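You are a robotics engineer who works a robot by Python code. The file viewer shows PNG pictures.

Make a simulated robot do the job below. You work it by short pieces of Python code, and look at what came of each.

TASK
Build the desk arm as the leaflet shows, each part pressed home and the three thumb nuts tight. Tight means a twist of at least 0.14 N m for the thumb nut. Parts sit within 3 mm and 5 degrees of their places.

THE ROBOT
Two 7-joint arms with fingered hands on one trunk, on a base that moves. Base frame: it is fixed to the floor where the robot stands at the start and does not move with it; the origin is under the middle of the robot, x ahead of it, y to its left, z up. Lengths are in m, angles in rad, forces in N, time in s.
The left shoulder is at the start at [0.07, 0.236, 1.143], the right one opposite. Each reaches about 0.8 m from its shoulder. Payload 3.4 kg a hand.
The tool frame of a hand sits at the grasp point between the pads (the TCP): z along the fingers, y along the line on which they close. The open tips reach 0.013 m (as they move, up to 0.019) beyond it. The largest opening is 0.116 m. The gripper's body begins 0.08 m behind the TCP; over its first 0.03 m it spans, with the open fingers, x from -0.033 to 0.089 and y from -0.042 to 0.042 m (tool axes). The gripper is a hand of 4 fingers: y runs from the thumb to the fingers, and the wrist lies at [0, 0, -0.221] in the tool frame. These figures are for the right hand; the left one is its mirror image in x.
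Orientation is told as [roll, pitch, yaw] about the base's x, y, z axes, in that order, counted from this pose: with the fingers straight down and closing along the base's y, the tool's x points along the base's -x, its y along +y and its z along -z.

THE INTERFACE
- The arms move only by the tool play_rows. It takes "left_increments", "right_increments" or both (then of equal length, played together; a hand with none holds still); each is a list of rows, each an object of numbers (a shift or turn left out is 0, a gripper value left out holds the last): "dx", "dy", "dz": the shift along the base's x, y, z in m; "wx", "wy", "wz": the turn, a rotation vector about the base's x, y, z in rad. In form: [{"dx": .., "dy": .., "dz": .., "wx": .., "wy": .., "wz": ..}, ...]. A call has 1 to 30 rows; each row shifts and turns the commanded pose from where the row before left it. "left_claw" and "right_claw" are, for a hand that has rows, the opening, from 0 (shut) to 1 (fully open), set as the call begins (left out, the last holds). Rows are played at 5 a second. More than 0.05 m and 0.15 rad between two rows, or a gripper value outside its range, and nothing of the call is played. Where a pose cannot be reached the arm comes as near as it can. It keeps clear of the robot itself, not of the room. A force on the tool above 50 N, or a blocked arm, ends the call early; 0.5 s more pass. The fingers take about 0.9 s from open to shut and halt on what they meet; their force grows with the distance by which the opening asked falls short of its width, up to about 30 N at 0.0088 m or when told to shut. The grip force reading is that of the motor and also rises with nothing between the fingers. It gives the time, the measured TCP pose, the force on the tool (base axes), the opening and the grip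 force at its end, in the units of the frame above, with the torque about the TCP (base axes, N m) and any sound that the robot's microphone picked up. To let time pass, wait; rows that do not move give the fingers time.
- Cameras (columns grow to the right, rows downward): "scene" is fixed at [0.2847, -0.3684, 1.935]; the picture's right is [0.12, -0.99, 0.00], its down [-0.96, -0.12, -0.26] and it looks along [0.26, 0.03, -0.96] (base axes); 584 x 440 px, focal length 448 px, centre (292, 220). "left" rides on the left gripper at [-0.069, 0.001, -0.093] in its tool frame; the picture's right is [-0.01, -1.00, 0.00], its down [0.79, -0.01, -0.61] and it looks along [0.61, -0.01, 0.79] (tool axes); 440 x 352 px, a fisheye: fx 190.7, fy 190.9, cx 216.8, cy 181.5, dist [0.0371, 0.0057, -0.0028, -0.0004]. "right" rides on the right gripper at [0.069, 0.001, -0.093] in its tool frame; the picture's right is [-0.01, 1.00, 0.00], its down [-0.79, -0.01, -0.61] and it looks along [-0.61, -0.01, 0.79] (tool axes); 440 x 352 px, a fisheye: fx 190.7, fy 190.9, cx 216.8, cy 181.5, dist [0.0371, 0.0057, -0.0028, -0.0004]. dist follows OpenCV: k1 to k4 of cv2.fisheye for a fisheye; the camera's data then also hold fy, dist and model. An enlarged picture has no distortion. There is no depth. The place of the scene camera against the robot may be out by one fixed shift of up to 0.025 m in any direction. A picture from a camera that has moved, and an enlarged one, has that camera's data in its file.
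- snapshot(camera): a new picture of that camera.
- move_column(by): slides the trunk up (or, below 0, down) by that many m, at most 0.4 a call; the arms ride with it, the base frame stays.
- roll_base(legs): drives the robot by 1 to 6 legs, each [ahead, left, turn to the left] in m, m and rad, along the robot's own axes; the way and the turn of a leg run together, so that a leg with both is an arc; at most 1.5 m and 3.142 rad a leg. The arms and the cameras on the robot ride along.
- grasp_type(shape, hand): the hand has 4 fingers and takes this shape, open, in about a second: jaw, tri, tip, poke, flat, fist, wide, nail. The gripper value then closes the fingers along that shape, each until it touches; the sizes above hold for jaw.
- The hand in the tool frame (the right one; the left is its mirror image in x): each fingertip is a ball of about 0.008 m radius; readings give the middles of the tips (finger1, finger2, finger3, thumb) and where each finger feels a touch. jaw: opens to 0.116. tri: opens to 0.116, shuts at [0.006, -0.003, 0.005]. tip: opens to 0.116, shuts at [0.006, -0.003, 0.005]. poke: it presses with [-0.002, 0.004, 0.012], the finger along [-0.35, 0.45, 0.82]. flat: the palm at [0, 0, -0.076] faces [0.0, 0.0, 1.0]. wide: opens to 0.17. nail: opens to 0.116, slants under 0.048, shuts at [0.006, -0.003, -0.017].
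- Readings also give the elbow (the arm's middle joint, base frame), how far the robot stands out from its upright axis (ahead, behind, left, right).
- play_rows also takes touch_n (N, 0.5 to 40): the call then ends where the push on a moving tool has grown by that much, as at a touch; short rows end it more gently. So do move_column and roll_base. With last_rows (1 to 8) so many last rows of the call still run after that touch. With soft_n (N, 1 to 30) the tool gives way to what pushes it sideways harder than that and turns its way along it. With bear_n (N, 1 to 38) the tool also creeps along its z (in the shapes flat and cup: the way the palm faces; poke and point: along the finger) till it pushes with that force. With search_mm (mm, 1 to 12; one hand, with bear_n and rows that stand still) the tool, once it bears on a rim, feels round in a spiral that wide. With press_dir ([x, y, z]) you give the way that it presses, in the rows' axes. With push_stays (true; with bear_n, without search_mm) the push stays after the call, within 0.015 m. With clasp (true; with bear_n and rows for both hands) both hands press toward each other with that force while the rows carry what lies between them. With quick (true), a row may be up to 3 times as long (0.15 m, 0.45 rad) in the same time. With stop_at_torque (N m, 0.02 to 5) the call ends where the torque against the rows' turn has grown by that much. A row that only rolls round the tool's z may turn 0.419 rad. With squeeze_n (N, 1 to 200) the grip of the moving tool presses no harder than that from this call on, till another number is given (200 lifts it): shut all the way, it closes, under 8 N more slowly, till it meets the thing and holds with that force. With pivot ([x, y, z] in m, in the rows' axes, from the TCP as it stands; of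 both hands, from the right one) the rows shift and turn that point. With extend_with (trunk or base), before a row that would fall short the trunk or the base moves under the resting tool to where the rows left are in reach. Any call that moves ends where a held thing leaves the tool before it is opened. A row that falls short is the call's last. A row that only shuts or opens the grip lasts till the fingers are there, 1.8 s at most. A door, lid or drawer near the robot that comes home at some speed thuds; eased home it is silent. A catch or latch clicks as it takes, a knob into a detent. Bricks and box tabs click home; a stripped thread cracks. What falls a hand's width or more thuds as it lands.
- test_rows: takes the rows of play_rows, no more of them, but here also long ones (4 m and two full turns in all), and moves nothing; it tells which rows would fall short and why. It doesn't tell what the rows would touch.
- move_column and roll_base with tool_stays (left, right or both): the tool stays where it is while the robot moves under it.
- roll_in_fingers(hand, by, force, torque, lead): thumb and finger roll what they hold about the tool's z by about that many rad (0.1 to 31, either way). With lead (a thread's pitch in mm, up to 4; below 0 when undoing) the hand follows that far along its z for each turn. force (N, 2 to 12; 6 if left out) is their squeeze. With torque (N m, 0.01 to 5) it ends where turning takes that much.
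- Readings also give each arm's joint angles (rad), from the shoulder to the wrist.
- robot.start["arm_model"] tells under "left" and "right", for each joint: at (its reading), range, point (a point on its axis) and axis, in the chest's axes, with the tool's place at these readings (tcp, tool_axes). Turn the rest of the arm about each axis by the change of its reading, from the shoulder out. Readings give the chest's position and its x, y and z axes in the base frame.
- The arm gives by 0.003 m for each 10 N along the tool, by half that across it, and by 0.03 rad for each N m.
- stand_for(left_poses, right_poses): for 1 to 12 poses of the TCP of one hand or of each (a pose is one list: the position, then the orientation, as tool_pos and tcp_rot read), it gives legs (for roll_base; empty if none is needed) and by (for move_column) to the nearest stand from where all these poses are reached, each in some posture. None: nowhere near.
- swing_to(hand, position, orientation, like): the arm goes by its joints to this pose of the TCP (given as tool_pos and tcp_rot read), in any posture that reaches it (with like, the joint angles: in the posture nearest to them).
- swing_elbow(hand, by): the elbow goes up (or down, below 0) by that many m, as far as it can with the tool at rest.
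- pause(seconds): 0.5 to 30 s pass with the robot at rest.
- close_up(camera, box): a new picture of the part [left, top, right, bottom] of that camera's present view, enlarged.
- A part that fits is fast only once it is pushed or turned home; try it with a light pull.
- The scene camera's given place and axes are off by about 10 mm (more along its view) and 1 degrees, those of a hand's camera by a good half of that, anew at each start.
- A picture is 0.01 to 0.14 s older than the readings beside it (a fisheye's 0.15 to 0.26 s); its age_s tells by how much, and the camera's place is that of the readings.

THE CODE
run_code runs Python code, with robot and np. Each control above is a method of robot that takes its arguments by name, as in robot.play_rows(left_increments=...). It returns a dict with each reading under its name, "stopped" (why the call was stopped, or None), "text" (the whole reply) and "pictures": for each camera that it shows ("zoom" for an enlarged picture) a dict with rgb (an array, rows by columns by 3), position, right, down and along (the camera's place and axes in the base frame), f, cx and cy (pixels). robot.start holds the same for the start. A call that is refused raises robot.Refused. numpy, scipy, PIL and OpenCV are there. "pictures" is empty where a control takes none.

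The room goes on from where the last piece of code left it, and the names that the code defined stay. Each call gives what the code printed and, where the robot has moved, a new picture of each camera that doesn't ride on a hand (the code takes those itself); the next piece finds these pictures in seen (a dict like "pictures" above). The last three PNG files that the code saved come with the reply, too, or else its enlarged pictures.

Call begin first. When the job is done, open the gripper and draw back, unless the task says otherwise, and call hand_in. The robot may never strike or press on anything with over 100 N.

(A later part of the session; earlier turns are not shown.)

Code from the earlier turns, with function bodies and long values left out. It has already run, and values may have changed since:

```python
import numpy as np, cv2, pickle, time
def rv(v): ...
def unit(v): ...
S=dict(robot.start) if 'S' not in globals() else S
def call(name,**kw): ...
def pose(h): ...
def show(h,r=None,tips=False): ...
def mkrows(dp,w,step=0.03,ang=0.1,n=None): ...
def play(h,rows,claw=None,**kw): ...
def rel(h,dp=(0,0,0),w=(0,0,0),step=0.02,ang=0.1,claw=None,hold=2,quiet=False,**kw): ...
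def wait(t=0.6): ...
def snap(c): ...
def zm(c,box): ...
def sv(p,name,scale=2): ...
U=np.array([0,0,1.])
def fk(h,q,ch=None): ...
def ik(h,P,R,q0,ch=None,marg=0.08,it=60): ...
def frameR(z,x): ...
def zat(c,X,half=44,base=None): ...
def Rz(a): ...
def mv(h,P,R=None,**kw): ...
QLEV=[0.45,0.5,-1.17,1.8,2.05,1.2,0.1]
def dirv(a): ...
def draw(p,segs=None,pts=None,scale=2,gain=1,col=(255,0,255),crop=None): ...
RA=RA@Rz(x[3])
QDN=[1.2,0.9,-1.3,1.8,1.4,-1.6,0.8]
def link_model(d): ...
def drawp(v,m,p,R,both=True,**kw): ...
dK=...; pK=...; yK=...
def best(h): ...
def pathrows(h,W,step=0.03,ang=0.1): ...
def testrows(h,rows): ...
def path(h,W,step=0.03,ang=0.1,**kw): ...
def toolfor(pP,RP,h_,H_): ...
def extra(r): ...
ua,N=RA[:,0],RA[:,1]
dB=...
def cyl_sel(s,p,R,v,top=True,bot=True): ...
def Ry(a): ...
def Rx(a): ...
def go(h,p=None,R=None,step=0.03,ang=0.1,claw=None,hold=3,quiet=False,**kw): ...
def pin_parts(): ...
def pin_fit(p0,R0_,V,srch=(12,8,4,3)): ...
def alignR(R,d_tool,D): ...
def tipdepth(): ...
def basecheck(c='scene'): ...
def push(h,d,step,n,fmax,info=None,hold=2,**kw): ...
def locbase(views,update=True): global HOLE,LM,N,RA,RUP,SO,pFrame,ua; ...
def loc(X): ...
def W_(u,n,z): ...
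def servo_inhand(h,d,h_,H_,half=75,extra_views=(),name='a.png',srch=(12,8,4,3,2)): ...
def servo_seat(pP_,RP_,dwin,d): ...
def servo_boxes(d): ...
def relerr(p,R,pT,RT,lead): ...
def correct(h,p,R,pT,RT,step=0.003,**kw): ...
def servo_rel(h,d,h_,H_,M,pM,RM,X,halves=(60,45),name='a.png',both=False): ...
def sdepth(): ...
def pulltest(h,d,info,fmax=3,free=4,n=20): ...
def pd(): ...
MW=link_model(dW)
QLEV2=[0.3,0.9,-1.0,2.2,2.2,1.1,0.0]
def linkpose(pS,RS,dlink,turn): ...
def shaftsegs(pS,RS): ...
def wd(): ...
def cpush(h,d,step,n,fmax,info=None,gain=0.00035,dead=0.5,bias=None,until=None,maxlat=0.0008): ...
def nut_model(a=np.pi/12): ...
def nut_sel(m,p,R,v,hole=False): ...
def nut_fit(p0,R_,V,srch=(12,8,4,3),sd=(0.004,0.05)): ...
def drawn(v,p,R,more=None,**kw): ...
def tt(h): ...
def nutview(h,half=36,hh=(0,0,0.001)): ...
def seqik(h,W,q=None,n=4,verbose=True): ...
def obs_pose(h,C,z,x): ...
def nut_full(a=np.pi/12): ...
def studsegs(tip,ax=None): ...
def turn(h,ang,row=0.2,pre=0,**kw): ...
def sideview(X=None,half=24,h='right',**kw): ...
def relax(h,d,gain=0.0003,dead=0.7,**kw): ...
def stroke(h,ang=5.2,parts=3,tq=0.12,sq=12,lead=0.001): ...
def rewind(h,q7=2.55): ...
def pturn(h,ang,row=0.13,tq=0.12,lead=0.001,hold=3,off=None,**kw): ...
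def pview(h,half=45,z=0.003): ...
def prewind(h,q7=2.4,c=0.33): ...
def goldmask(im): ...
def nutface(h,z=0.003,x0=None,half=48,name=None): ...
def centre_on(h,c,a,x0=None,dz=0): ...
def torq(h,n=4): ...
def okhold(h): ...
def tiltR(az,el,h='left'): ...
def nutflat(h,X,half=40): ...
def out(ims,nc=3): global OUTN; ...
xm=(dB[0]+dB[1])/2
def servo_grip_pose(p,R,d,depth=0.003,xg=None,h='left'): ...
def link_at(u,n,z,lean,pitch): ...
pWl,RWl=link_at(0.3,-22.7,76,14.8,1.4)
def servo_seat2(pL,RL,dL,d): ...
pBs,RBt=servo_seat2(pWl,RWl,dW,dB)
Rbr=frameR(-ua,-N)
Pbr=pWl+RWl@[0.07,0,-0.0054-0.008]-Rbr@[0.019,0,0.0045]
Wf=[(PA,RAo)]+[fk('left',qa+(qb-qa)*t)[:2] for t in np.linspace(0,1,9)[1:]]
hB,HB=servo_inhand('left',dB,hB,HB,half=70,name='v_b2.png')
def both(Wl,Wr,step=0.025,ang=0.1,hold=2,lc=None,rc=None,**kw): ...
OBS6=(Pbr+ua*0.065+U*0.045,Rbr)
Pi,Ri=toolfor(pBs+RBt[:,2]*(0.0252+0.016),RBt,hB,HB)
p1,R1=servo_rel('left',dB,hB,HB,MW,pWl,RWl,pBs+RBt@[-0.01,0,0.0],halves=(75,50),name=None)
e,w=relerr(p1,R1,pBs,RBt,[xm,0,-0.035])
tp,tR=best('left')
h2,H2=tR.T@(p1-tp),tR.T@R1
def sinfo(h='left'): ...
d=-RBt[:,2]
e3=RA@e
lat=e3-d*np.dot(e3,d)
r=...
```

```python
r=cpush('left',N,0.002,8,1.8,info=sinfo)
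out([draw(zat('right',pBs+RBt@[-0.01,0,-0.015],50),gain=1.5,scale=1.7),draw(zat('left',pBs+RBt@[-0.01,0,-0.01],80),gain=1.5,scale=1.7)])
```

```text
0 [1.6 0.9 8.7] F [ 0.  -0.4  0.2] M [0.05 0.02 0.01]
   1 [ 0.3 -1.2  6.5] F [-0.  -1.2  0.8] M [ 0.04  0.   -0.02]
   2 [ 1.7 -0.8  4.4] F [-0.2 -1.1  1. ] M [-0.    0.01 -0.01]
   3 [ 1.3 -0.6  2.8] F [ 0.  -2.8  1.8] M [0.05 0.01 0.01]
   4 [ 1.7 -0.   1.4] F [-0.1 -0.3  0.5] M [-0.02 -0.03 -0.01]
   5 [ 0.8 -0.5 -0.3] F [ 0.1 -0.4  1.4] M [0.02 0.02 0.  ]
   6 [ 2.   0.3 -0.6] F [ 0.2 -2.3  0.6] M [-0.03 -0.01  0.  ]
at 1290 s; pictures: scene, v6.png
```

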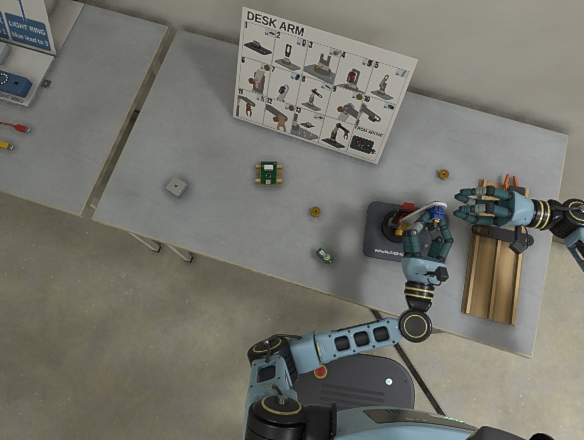

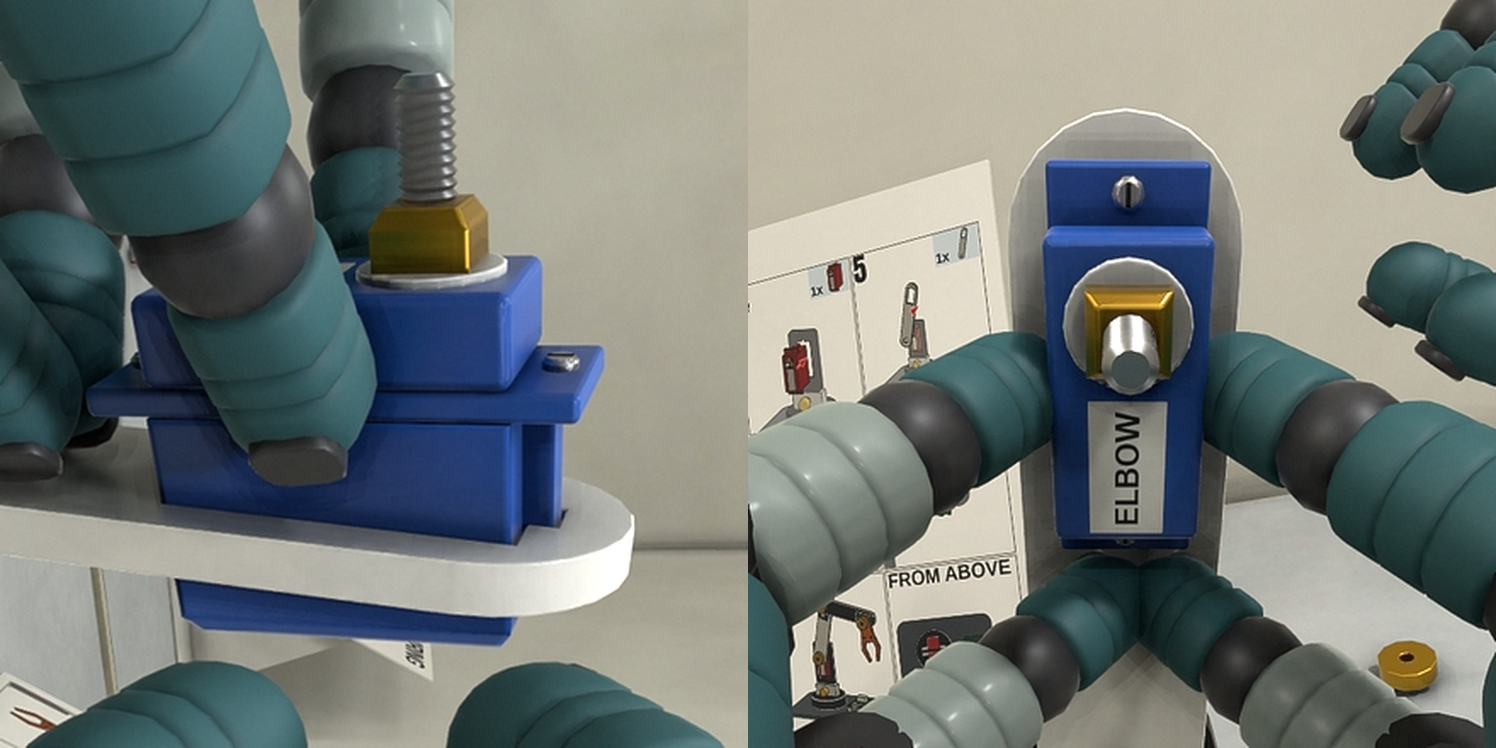

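```python
tp,tR=best('left'); piv=tR@(h2+H2@[xm,0,-0.025])
r=play('left',mkrows(-N*0.0005,-ua*np.radians(5.5),ang=0.025)+[{}]*3,pivot=[float(a) for a in piv],touch_n=4); print(RA.T@S['left_mean force'],extra(r))
d=unit(N-0.04*U)
r=cpush('left',d,0.0018,5,1.8,info=sinfo)
out([draw(zat('right',pBs+RBt@[-0.01,0,-0.02],50),gain=1.5,scale=1.7)]); print(tt('left'))
```

```text
[ 0.0509 -0.0177 -0.42  ] []
   0 [ 4.4 -1.  -4.5] F [-0.4  0.1 -0.7] M [ 0.04 -0.01 -0.02]
   1 [ 3.4 -0.1 -5.4] F [-0.1 -0.9  0.8] M [-0.03 -0.03  0.03]
   2 [ 3.6  0.5 -6.3] F [ 0.4 -3.3  1.3] M [-0.02 -0.02  0.04]
   3 [ 3.6  0.5 -6.4] F [ 0.3 -3.6  1.5] M [-0.03 -0.01  0.04]
   4 [ 3.7  0.6 -6.3] F [ 0.  -2.7 -0.4] M [-0.05  0.03  0.01]
w=0.009 g=15.0 F=[-2.74, 0.11, -0.39] tips=[[-18.7, 15.7, 4.2], [18.1, 4.4, 3.8], [18.7, -6.0, 3.4], [-17.8, -14.2, 3.6]] touch=[[-0.0186, 0.011, 0.0041], None, None, [-0.018, -0.0088, 0.0036]]
at 1297 s; pictures: scene, v7.png
```

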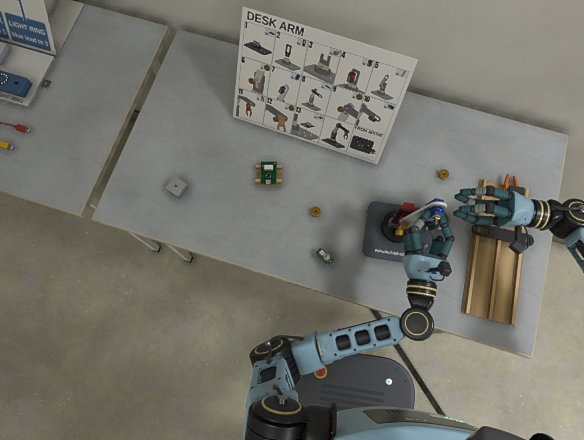

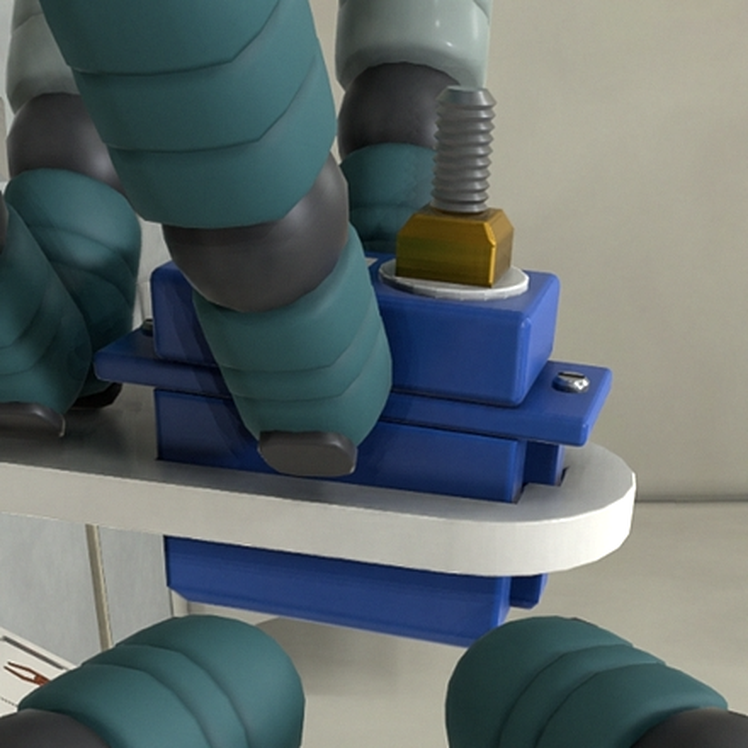

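```python
tp,tR=best('left'); piv=tR@(h2+H2@[xm,0,-0.020])
r=play('left',mkrows([0,0,0],-ua*np.radians(4),ang=0.025)+[{}]*3,pivot=[float(a) for a in piv],touch_n=4); print(RA.T@S['left_mean force'],extra(r))
r=cpush('left',d,0.0012,4,1.8,info=sinfo)
out([draw(zat('right',pBs+RBt@[-0.015,0,-0.02],50),gain=1.5,scale=1.7)]); print(tt('left'))
```

```text
[-0.5238 -0.8144 -2.07  ] []
   0 [ 4.1  1.  -9. ] F [-0.2 -0.7 -0.1] M [ 0.02 -0.01  0.  ]
   1 [  4.1   1.5 -10.3] F [-0.3 -2.4 -1.2] M [-0.07 -0.02 -0.02]
   2 [  4.1   1.6 -10.3] F [-0.2 -2.7 -0.6] M [-0.04  0.02  0.01]
w=0.009 g=14.8 F=[-2.68, 0.33, -0.58] tips=[[-18.7, 15.7, 4.2], [18.1, 4.4, 3.8], [18.7, -6.0, 3.4], [-17.8, -14.2, 3.6]] touch=[[-0.0184, 0.0107, 0.0038], None, None, [-0.0177, -0.0089, 0.0036]]
at 1301 s; pictures: scene, v8.png
```

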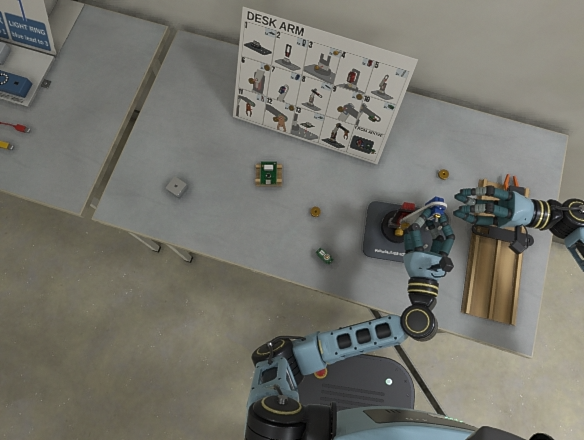

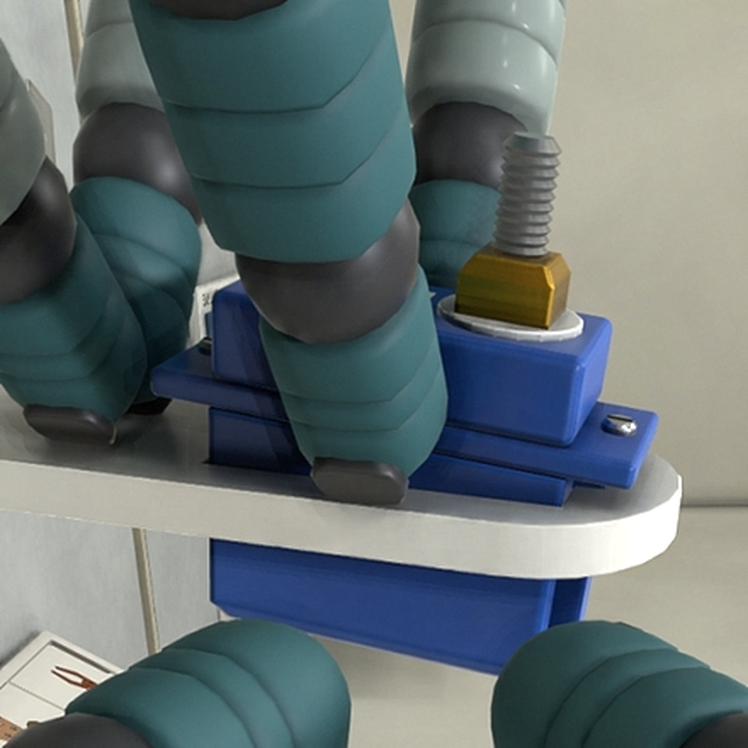

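```python
tp,tR=best('left'); piv=tR@(h2+H2@[xm,0,-0.018])
r=play('left',mkrows(-N*0.0115-U*0.0008,ua*np.radians(4.5),n=8)+[{}]*3,pivot=[float(a) for a in piv]); print(RA.T@S['left_mean force'],extra(r))
ims=[draw(zat('right',pBs+RBt@[-0.015,0,-0.01],50),gain=1.5,scale=1.5)]
r=play('left',[{}]*4,0.19); r=play('left',[{}]*3,0.3); r=rel('left',-N*0.04,step=0.008,quiet=True)
ims+=[draw(zat('right',pBs+RBt@[-0.015,0,-0.01],50),gain=1.5,scale=1.5)]; out(ims)
```

```text
[ 0.0717 -0.257   0.38  ] []
at 1308 s; pictures: scene, v9.png
```

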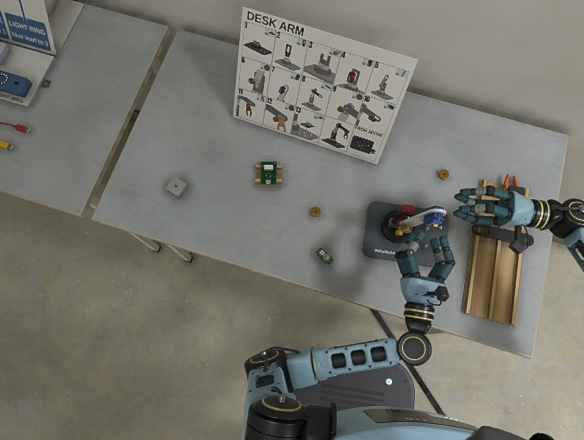

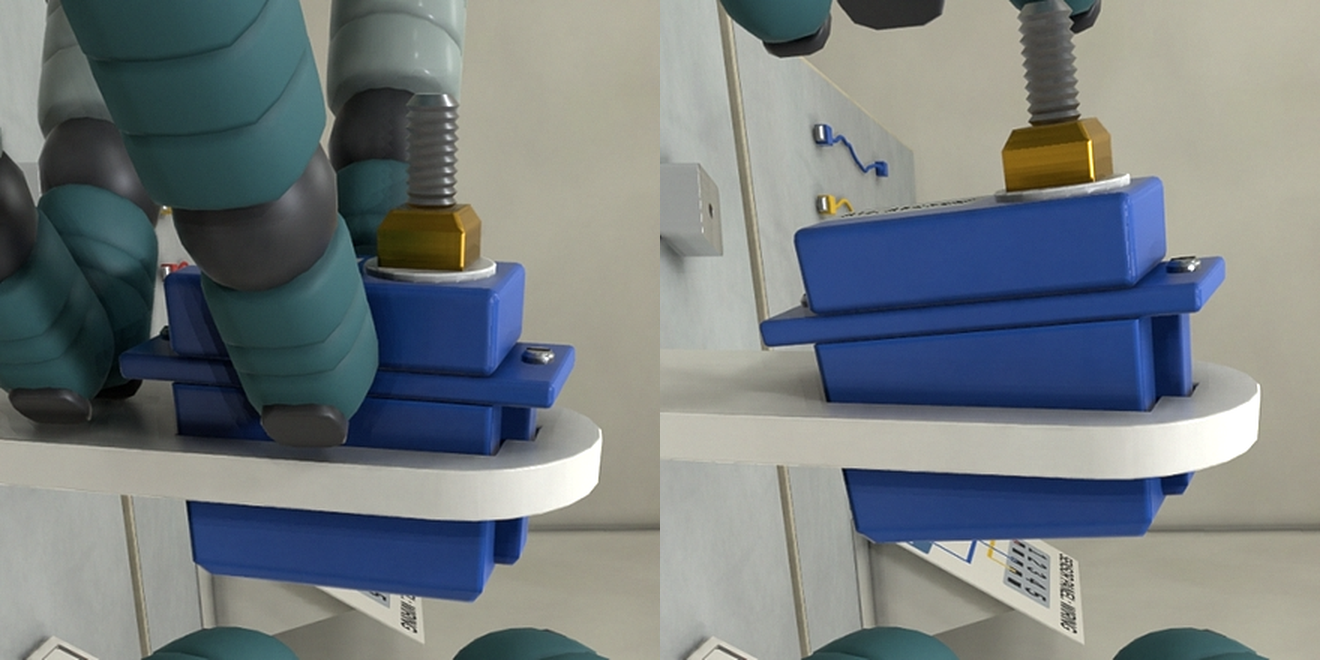

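```python
Rbr=frameR(-ua+0.14*U,-N); Pbr=pWl+RWl@[0.072,-0.008,-0.0054-0.007-0.005]-Rbr@[0.019,0,0.0045]; print(loc(Pbr))
Rp=toolfor(pBs,rv(-ua*np.radians(2))@RBt,np.zeros(3),np.diag([-1.,1,-1]))[1]
NRT=np.array([-0.019,0,0.0125])
Pp=pBs+RBt@[-0.002,0,0.0168+0.011+0.008]-Rp@NRT
r=both([(Pp,Rp)],[(Pbr+ua*0.05,Rbr),(Pbr+ua*0.02,Rbr)],step=0.015,lc=0.0,rc=0.0,squeeze_n=8)
r=go('right',Pbr,Rbr,step=0.005,touch_n=2)
out([draw(snap('right'),gain=1.5,scale=2),draw(zat('left',pBs+RBt@[-0.01,0,0.01],110),gain=1.5,scale=1.6)])
```

```text
[ 30.9  12.  143.3]
left [ 25.4 -87.5 174.7] q [0.182, 0.185, -1.169, 2.08, 1.963, 1.276, -0.681] F [0.13, 0.02, -0.16]
right [ 50.9  11.4 142.5] q [0.949, 0.592, -1.279, 1.052, -0.124, 1.173, 1.169] F [0.27, -0.01, -0.19]

right at [0.6071, -0.6268, 0.9865] err [-1.7 -0.2 -0.9] [-0.3 -0.4 -0.1] F [-0.19, 0.05, 0.01] w 0.0
at 1312 s; pictures: scene, v10.png
```

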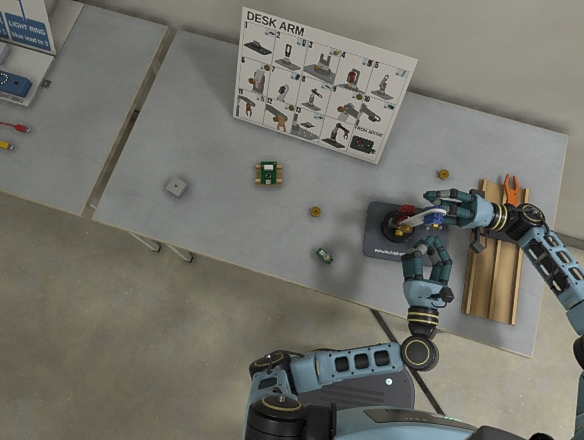

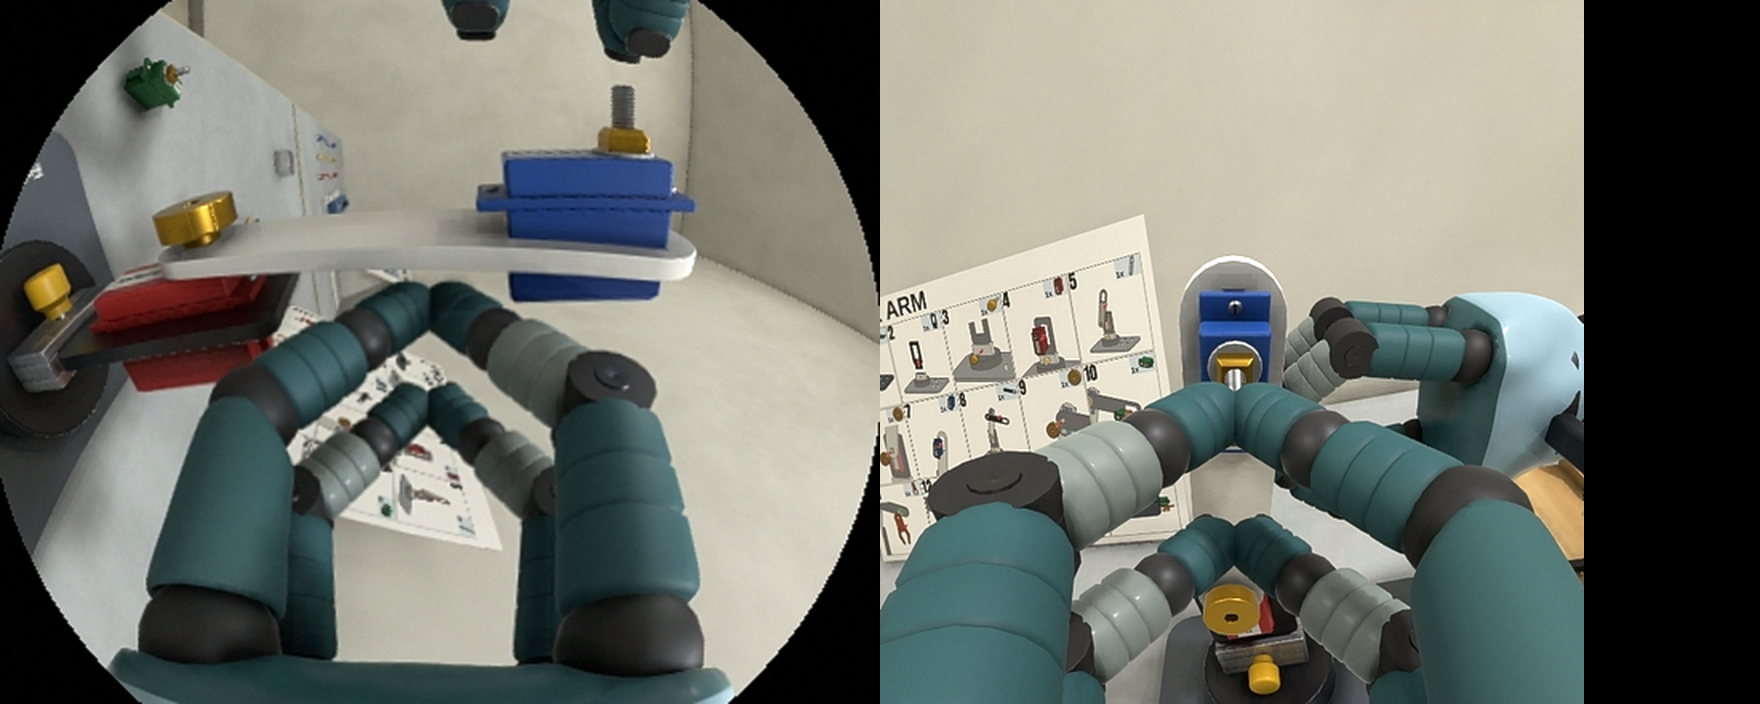

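```python
rel('right',-N*0.003,step=0.003,quiet=True,touch_n=2)
def Fm_(h): return np.array(S.get(h+'_mean force',S[h+'_wrist_force']))
def press(h,d,step,n,fmax,netmax=3.5,hold=3):
    o='right' if h=='left' else 'left'
    for i in range(n):
        rows=mkrows(np.array(d)*step,[0,0,0],n=1)+[{}]*hold
        r=call('play_rows',**{h+'_increments':rows,o+'_increments':[{}]*len(rows)})
        a,b=Fm_(h),Fm_(o); print('  ',i,loc(best(h)[0]),'F',(RA.T@a).round(1),'other',(RA.T@b).round(1),*extra(r))
        if r['stopped'] or 'heard' in r['text'] or np.linalg.norm(a)>fmax or np.linalg.norm(a+b)>netmax: break
    return r
rel('left',N*0.008,step=0.004,quiet=True,touch_n=2)
r=press('left',N,0.002,10,3)
out([draw(zat('right',pBs+RBt@[-0.015,0,-0.005],75),gain=1.5,scale=1.7)])
```

```text
0 [ 25.4 -77.2 175.3] F [-0.  -0.  -0.4] other [-0.3  0.2  0.3]
   1 [ 26.4 -73.8 175.2] F [-0.4 -0.1  0.2] other [-0.2  0.3  0.2]
   2 [ 26.9 -72.5 174.8] F [0.  0.2 0.1] other [-0.2 -0.1 -0.1]
   3 [ 26.  -69.5 174.3] F [ 0.2 -0.2  0.3] other [-0.1 -0.1 -0.2]
   4 [ 26.5 -67.8 175.4] F [-0.1 -0.3 -0.4] other [ 0.1 -0.1  0. ]
   5 [ 26.2 -64.6 175.8] F [-0.1 -0.  -0.2] other [-0.1  0.2  0.2]
   6 [ 24.7 -64.4 175.3] F [-0.3 -0.  -0.3] other [0.3 0.  0.1]
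   7 [ 25.8 -62.  174.5] F [ 0.  -0.7  0.3] other [0.1 1.5 0.2]
   8 [ 25.7 -60.8 175. ] F [-0.  -1.5 -0.1] other [0.  2.4 0.4]
   9 [ 26.  -58.6 175.6] F [-0.2 -2.4  0.1] other [0.3 3.9 0.2]
at 1324 s; pictures: scene, v11.png
```

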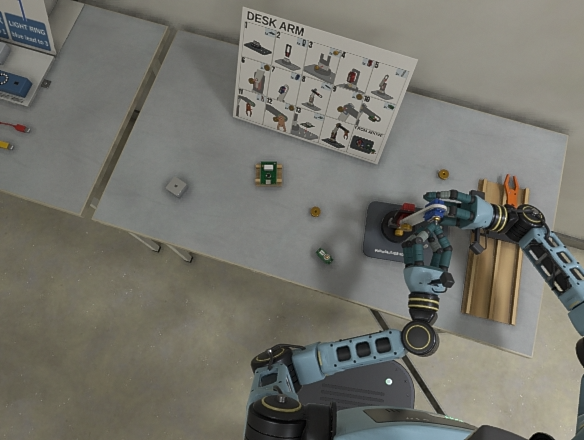

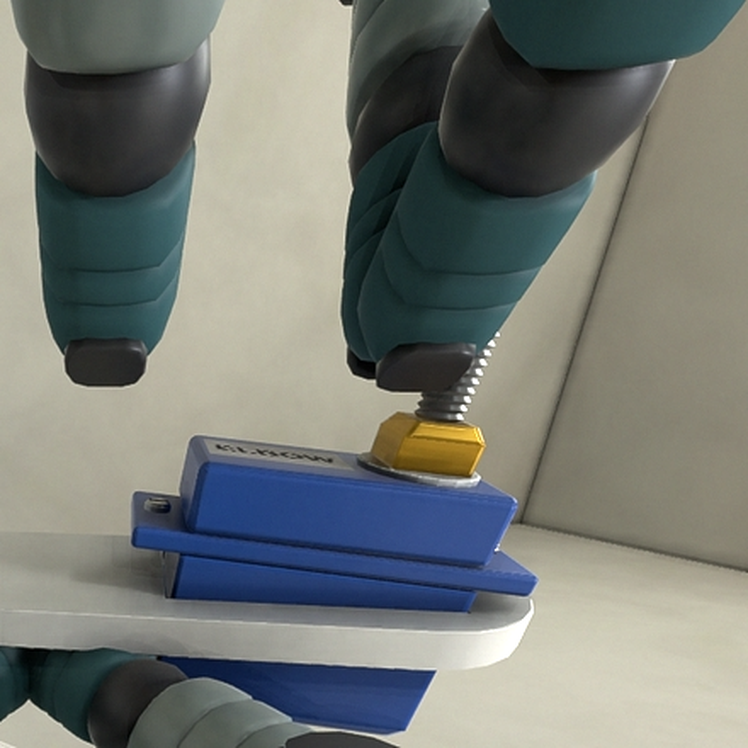

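```python
rel('left',-N*0.006,step=0.003,quiet=True); rel('left',-RBt[:,0]*0.0135,step=0.005,quiet=True)
rel('left',N*0.009,step=0.003,quiet=True,touch_n=2)
r=press('left',N,0.0015,14,6,netmax=3.5)
out([draw(zat('right',pBs+RBt@[-0.015,0,-0.01],75),gain=1.5,scale=1.7)])
```

```text
0 [ 23.1 -52.8 161.4] F [ 0.  -0.   0.5] other [-0.2 -0.2  0.1]
   1 [ 23.1 -51.1 163.4] F [-0.  -0.   0.1] other [-0.1  0.3  0.5]
   2 [ 22.9 -50.6 162.8] F [ 0.4 -0.  -0.1] other [ 0.3 -0.  -0.1]
   3 [ 23.8 -48.9 162.4] F [ 0.1 -0.3 -0.1] other [ 0.2  0.3 -0. ]
   4 [ 23.3 -46.9 161.2] F [ 0.1 -0.9  0.6] other [0.1 1.  0.2]
   5 [ 22.7 -45.7 162.4] F [-0.3 -2.  -0. ] other [-0.1  2.4  0.2]
   6 [ 22.4 -45.6 162.3] F [-0.8 -3.  -0. ] other [1.1 3.9 0.3]
   7 [ 23.7 -43.9 162.4] F [-0.7 -6.2  1.3] other [ 1.   6.7 -0. ]
at 1336 s; pictures: scene, v12.png
```

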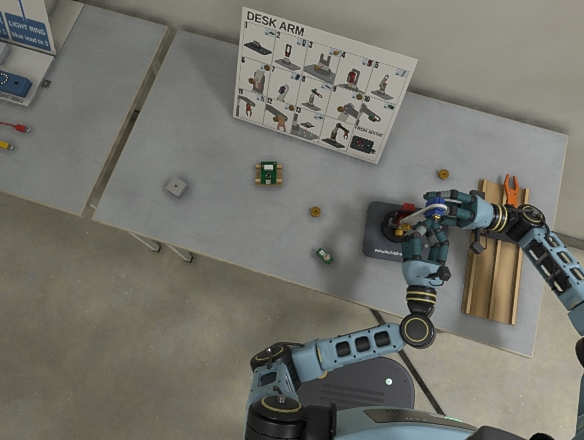

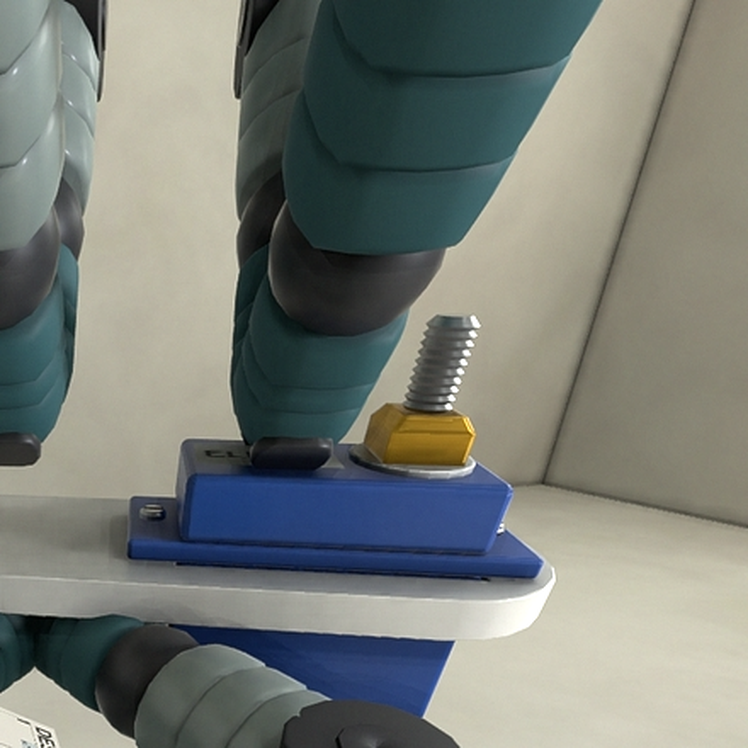

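```python
r=press('left',N,0.0012,8,14,netmax=4.5)
out([draw(zat('right',pBs+RBt@[-0.015,0,-0.015],65),gain=1.5,scale=1.7)])
```

```text
0 [ 24.1 -43.4 162.4] F [-1.2 -7.9  2.3] other [1. 8. 0.]
   1 [ 23.5 -43.  163.5] F [-0.2 -9.7  3.1] other [ 0.7 10.   0.1] heard: snap
at 1337 s; pictures: scene, v13.png
```

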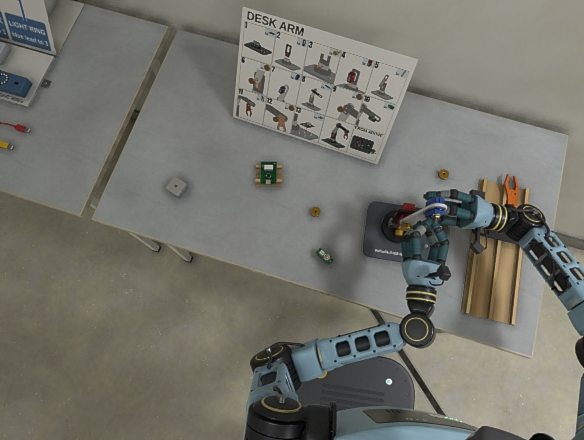

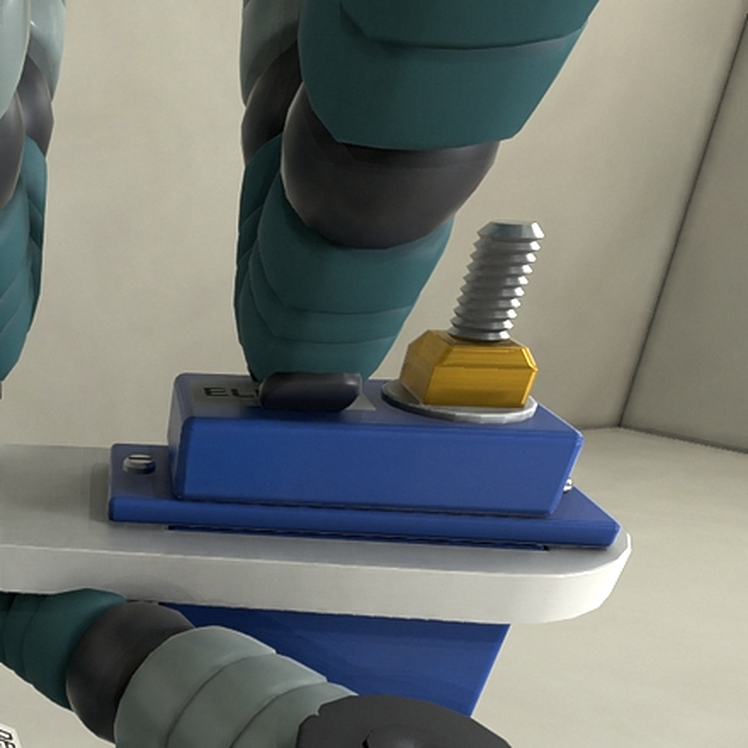

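```python
rel('left',-N*0.012,step=0.002,quiet=True); rel('left',-N*0.04,step=0.01,quiet=True)
rel('right',N*0.004+ua*0.07,step=0.012,quiet=True)
r=both([(np.array([0.50,-0.45,1.0]),frameR(dirv(0),-U)),(np.array([0.56,-0.36,0.93]),frameR(dirv(0)+0.35*U,-U))],[(np.array([0.56,-0.80,1.0]),frameR(dirv(60),U))],lc=1.0,rc=0.3,squeeze_n=200); wait(0.5)
b=snap('left'); sv(draw(b,gain=1.4,scale=2.5),'v_l.png',1)
```

```text
left [-235.8  -45.4   87.8] q [0.016, 0.864, -0.887, 1.829, 1.466, 1.1, 0.707] F [-0.38, 0.3, -0.16]
right [205.7 -25.1 158.2] q [0.878, 1.332, -1.395, 1.777, 0.335, 0.707, 2.396] F [-0.25, -0.45, 0.24]
at 1347 s; pictures: scene, v_l.png
```

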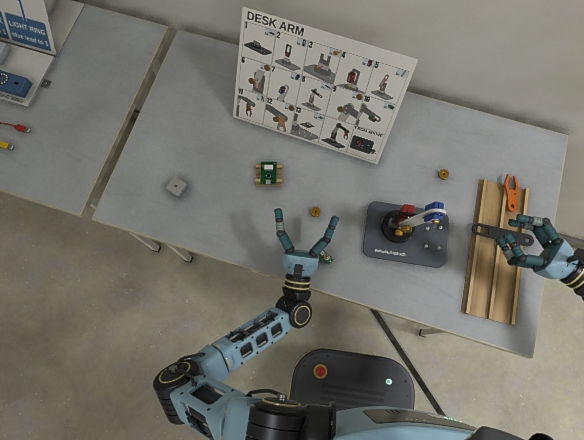

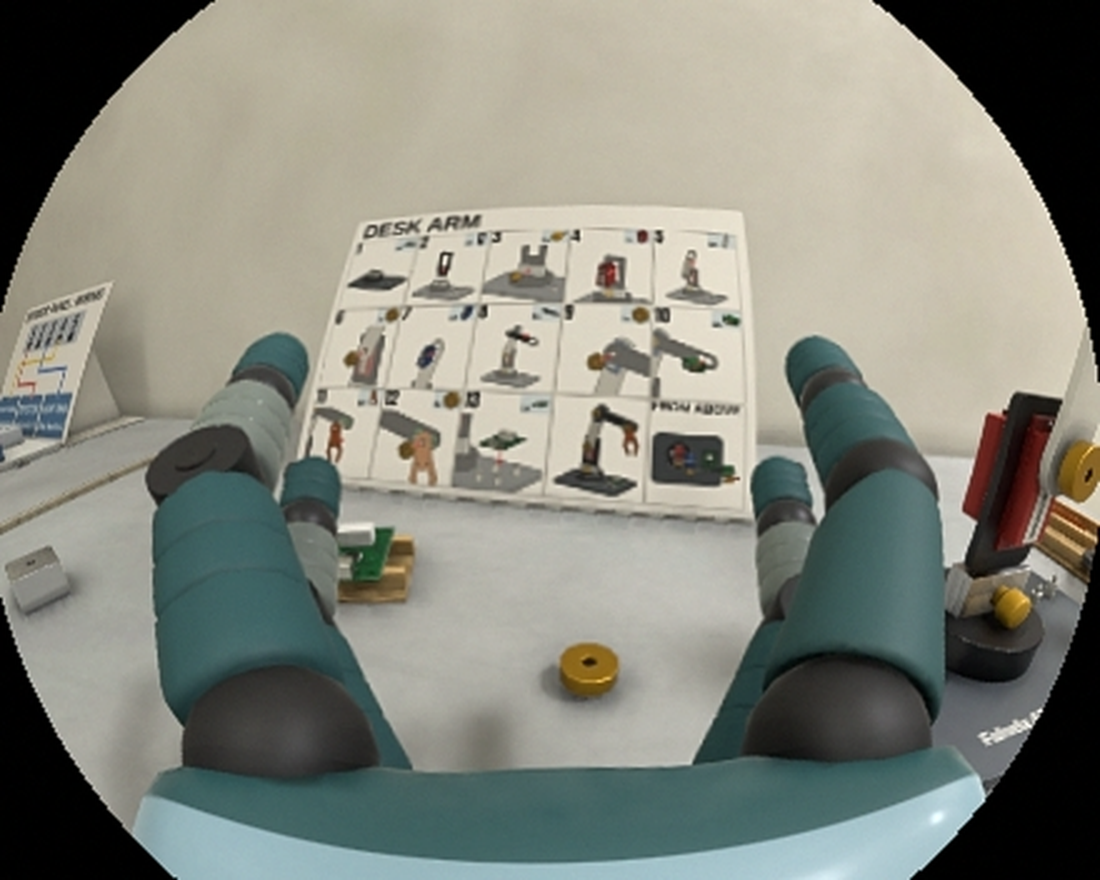

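```python
ims=[]
for (u,v) in ((517,347),(695,350),(345,430),(420,438),(597,450),(695,455)):
    u,v=u/2.5,v/2.5; ims.append(draw(zm('left',[u-24,v-19.2,u+24,v+19.2]),gain=1.25,scale=1.36))
out(ims,3)
```

```text
at 1347 s; pictures: v14.png
```

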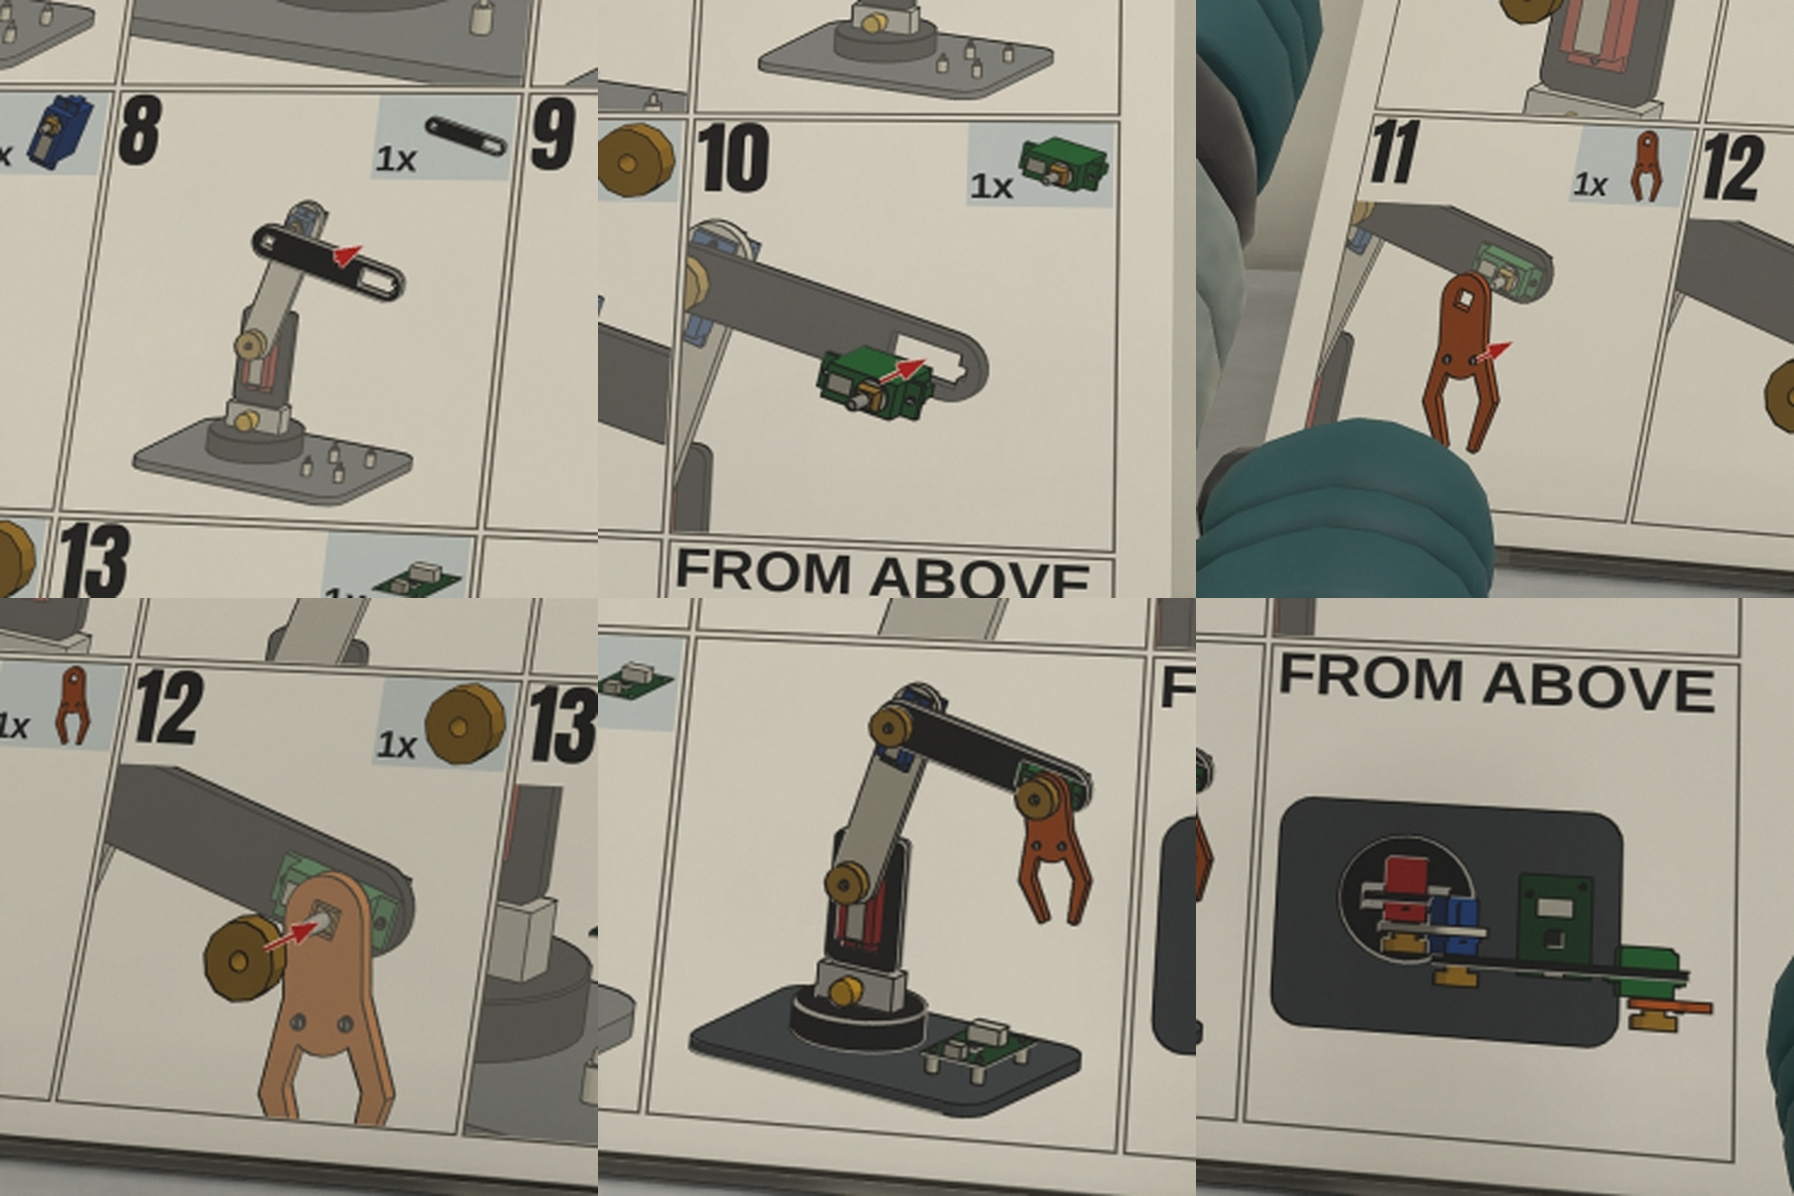

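```python
print(QDN,QLEV,QLEV2)
LEAF=[zm('left',[u/2.5-24,v/2.5-19.2,u/2.5+24,v/2.5+19.2]) for (u,v) in ((597,450),(695,455),(497,440))]
PA=np.array([0.60,-0.97,1.0]); RAo=frameR(dirv(20),U)
qa=seqik('right',[(PA,RAo)],n=8)
PB=np.array([0.58,-1.0,0.97]); RB0=frameR(-U,dirv(100))
qb,e=ik('right',PB,RB0,QDN); print(qb,e)
Wf=[(PA,RAo)]+[fk('right',qa+(qb-qa)*t)[:2] for t in np.linspace(0,1,9)[1:]]
seqik('right',Wf); print(testrows('right',pathrows('right',Wf,0.03,0.1)))
```

```text
[1.2, 0.9, -1.3, 1.8, 1.4, -1.6, 0.8] [0.45, 0.5, -1.17, 1.8, 2.05, 1.2, 0.1] [0.3, 0.9, -1.0, 2.2, 2.2, 1.1, 0.0]
[ 0.6  -0.97  1.  ] z [0.95 0.32 0.  ] q [ 0.67  1.54 -1.29  1.84  1.37  0.58  1.56] e0.0000 wr [ 0.39 -1.04  1.  ] el [ 0.14 -1.1   1.17]
[ 1.3345  1.0251 -1.2362  1.3263  1.4211 -1.6684  0.0971] 1.6025844919397634e-05
[ 0.6  -0.97  1.  ] z [0.95 0.32 0.  ] q [ 0.66  1.54 -1.27  1.84  1.37  0.58  1.56] e0.0001 wr [ 0.39 -1.04  1.  ] el [ 0.14 -1.1   1.17]
[ 0.626 -0.973  0.97 ] z [ 0.93  0.3  -0.19] q [ 0.71  1.47 -1.23  1.77  1.37  0.3   1.38] e0.0000 wr [ 0.42 -1.04  1.01] el [ 0.16 -1.09  1.16]
[ 0.643 -0.978  0.946] z [ 0.89  0.27 -0.38] q [ 0.78  1.41 -1.21  1.71  1.27  0.01  1.3 ] e0.0001 wr [ 0.45 -1.04  1.03] el [ 0.17 -1.09  1.15]
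[ 0.652 -0.983  0.927] z [ 0.8   0.23 -0.55] q [ 1.08  1.35 -1.45  1.65  1.4  -0.23  1.03] e0.0000 wr [ 0.47 -1.03  1.05] el [ 0.19 -1.09  1.16]
[ 0.652 -0.989  0.916] z [ 0.69  0.18 -0.7 ] q [ 1.16  1.29 -1.45  1.58  1.43 -0.5   0.84] e0.0000 wr [ 0.5  -1.03  1.07] el [ 0.21 -1.08  1.16]
[ 0.644 -0.993  0.915] z [ 0.55  0.14 -0.83] q [ 1.24  1.23 -1.45  1.52  1.45 -0.78  0.66] e0.0000 wr [ 0.52 -1.02  1.1 ] el [ 0.23 -1.07  1.16]
[ 0.629 -0.997  0.922] z [ 0.38  0.09 -0.92] q [ 1.32  1.17 -1.46  1.45  1.47 -1.05  0.47] e0.0000 wr [ 0.55 -1.02  1.13] el [ 0.25 -1.07  1.17]
[ 0.607 -0.999  0.941] z [ 0.19  0.04 -0.98] q [ 1.41  1.11 -1.46  1.39  1.5  -1.32  0.29] e0.0000 wr [ 0.56 -1.01  1.16] el [ 0.26 -1.06  1.17]
[ 0.58 -1.    0.97] z [-0.  0. -1.] q [ 1.5   1.04 -1.48  1.33  1.53 -1.59  0.1 ] e0.0000 wr [ 0.58 -1.    1.19] el [ 0.28 -1.05  1.19]
every row is in reach
right fingertips at the last pose, as now bent (base frame): [[0.602, -0.977, 0.965], [0.608, -1.014, 0.965], [0.559, -1.022, 0.965], [0.553, -0.985, 0.965]]
at 1347 s; pictures: scene, 2448_zoom.png, 2449_zoom.png, 2450_zoom.png
```

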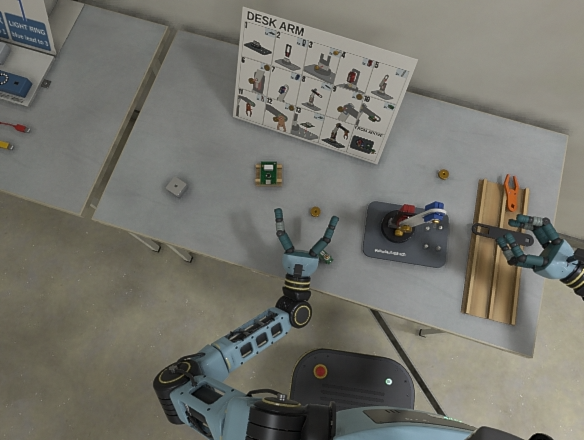

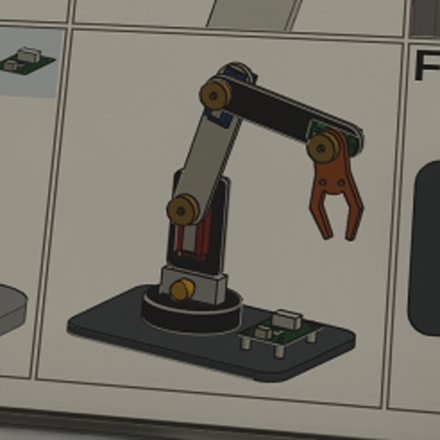

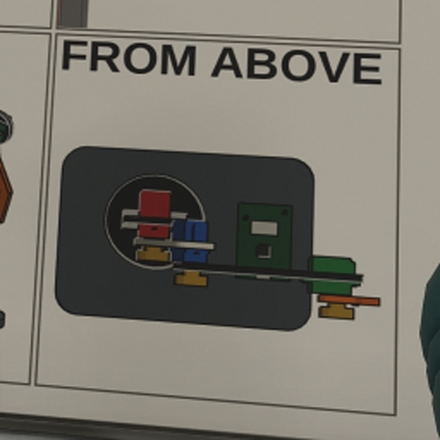

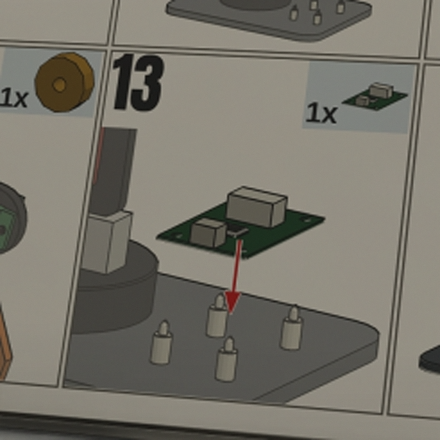

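```python
LPARK=(np.array([0.50,-0.33,0.99]),frameR(dirv(-10),-U))
r=both([LPARK],Wf,step=0.03,ang=0.1,lc=0.3,rc=0.6)
r=call('roll_base',legs=[[0.068,0.02,0]]); print(S['robot x, y, heading'],extra(r))
RK=Rz(yK); MK=link_model(dK); print((dK*1000).round(1),np.degrees(dK[6]),np.degrees(yK))
SK=[]
for X,off,azc in((pK,[0,0,0.07],97),(pK+RK@[0.11,0,0],[0,0,0.07],97),(pK,[0,0,0.07],7)):
    R=frameR(-U,dirv(azc)); mv('right',X+off-R@[0.025,0,0],R,quiet=True); wait(0.4)
    SK.append(zat('right',X,40)); 
    if azc==97: SK.append(zat('right',pK+RK@[0.06,0,0],110))
out([drawp(v,MK,pK,RK,gain=2.2,scale=1.3) for v in SK],3)
```

```text
left [-260.1 -105.3  148.4] q [-0.204, 1.602, -0.744, 2.431, 1.957, 1.058, 0.689] F [-0.13, -0.04, 0.03]
right [404.5   2.3 127.1] q [1.129, 0.988, -0.915, 1.368, 1.271, -1.78, 0.094] F [0.06, 0.2, 0.26]

[0.1292, -0.5682, -0.017] []
[ 15.6 124.7  97.8 131.1   8.9   5.4 -92.9   5.4] -5.32203368095147 83.0736839581076
Traceback (most recent call last):
  File "code177", line 7, in <module>
    R=frameR(-U,dirv(azc)); mv('right',X+off-R@[0.025,0,0],R,quiet=True); wait(0.4)
                                                                          ~~~~^^^^^
Refused: 0.4 is not a number from 0.5 to 30
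at 1360 s; pictures: scene
```

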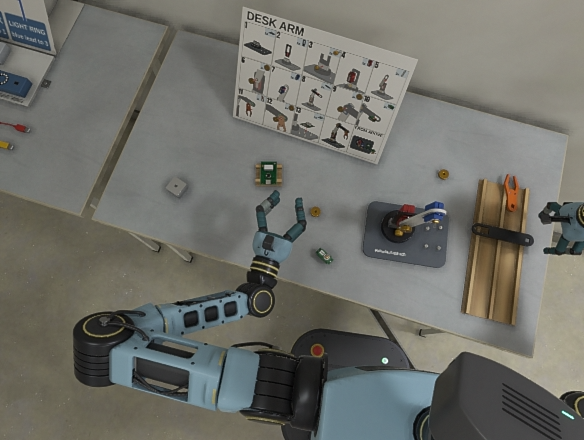

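```python
SK=[]
for X,off,azc in((pK,[0,0,0.07],97),(pK+RK@[0.11,0,0],[0,0,0.07],97),(pK,[0,0,0.06],7)):
    R=frameR(-U,dirv(azc)); mv('right',X+off-R@[0.025,0,0],R,quiet=True); wait(0.5)
    SK.append(zat('right',X,40)); 
    if azc==97: SK.append(zat('right',pK+RK@[0.06,0,0],110))
out([drawp(v,MK,pK,RK,gain=2.2,scale=1.3) for v in SK],3)
```

```text
at 1367 s; pictures: scene, v15.png
```

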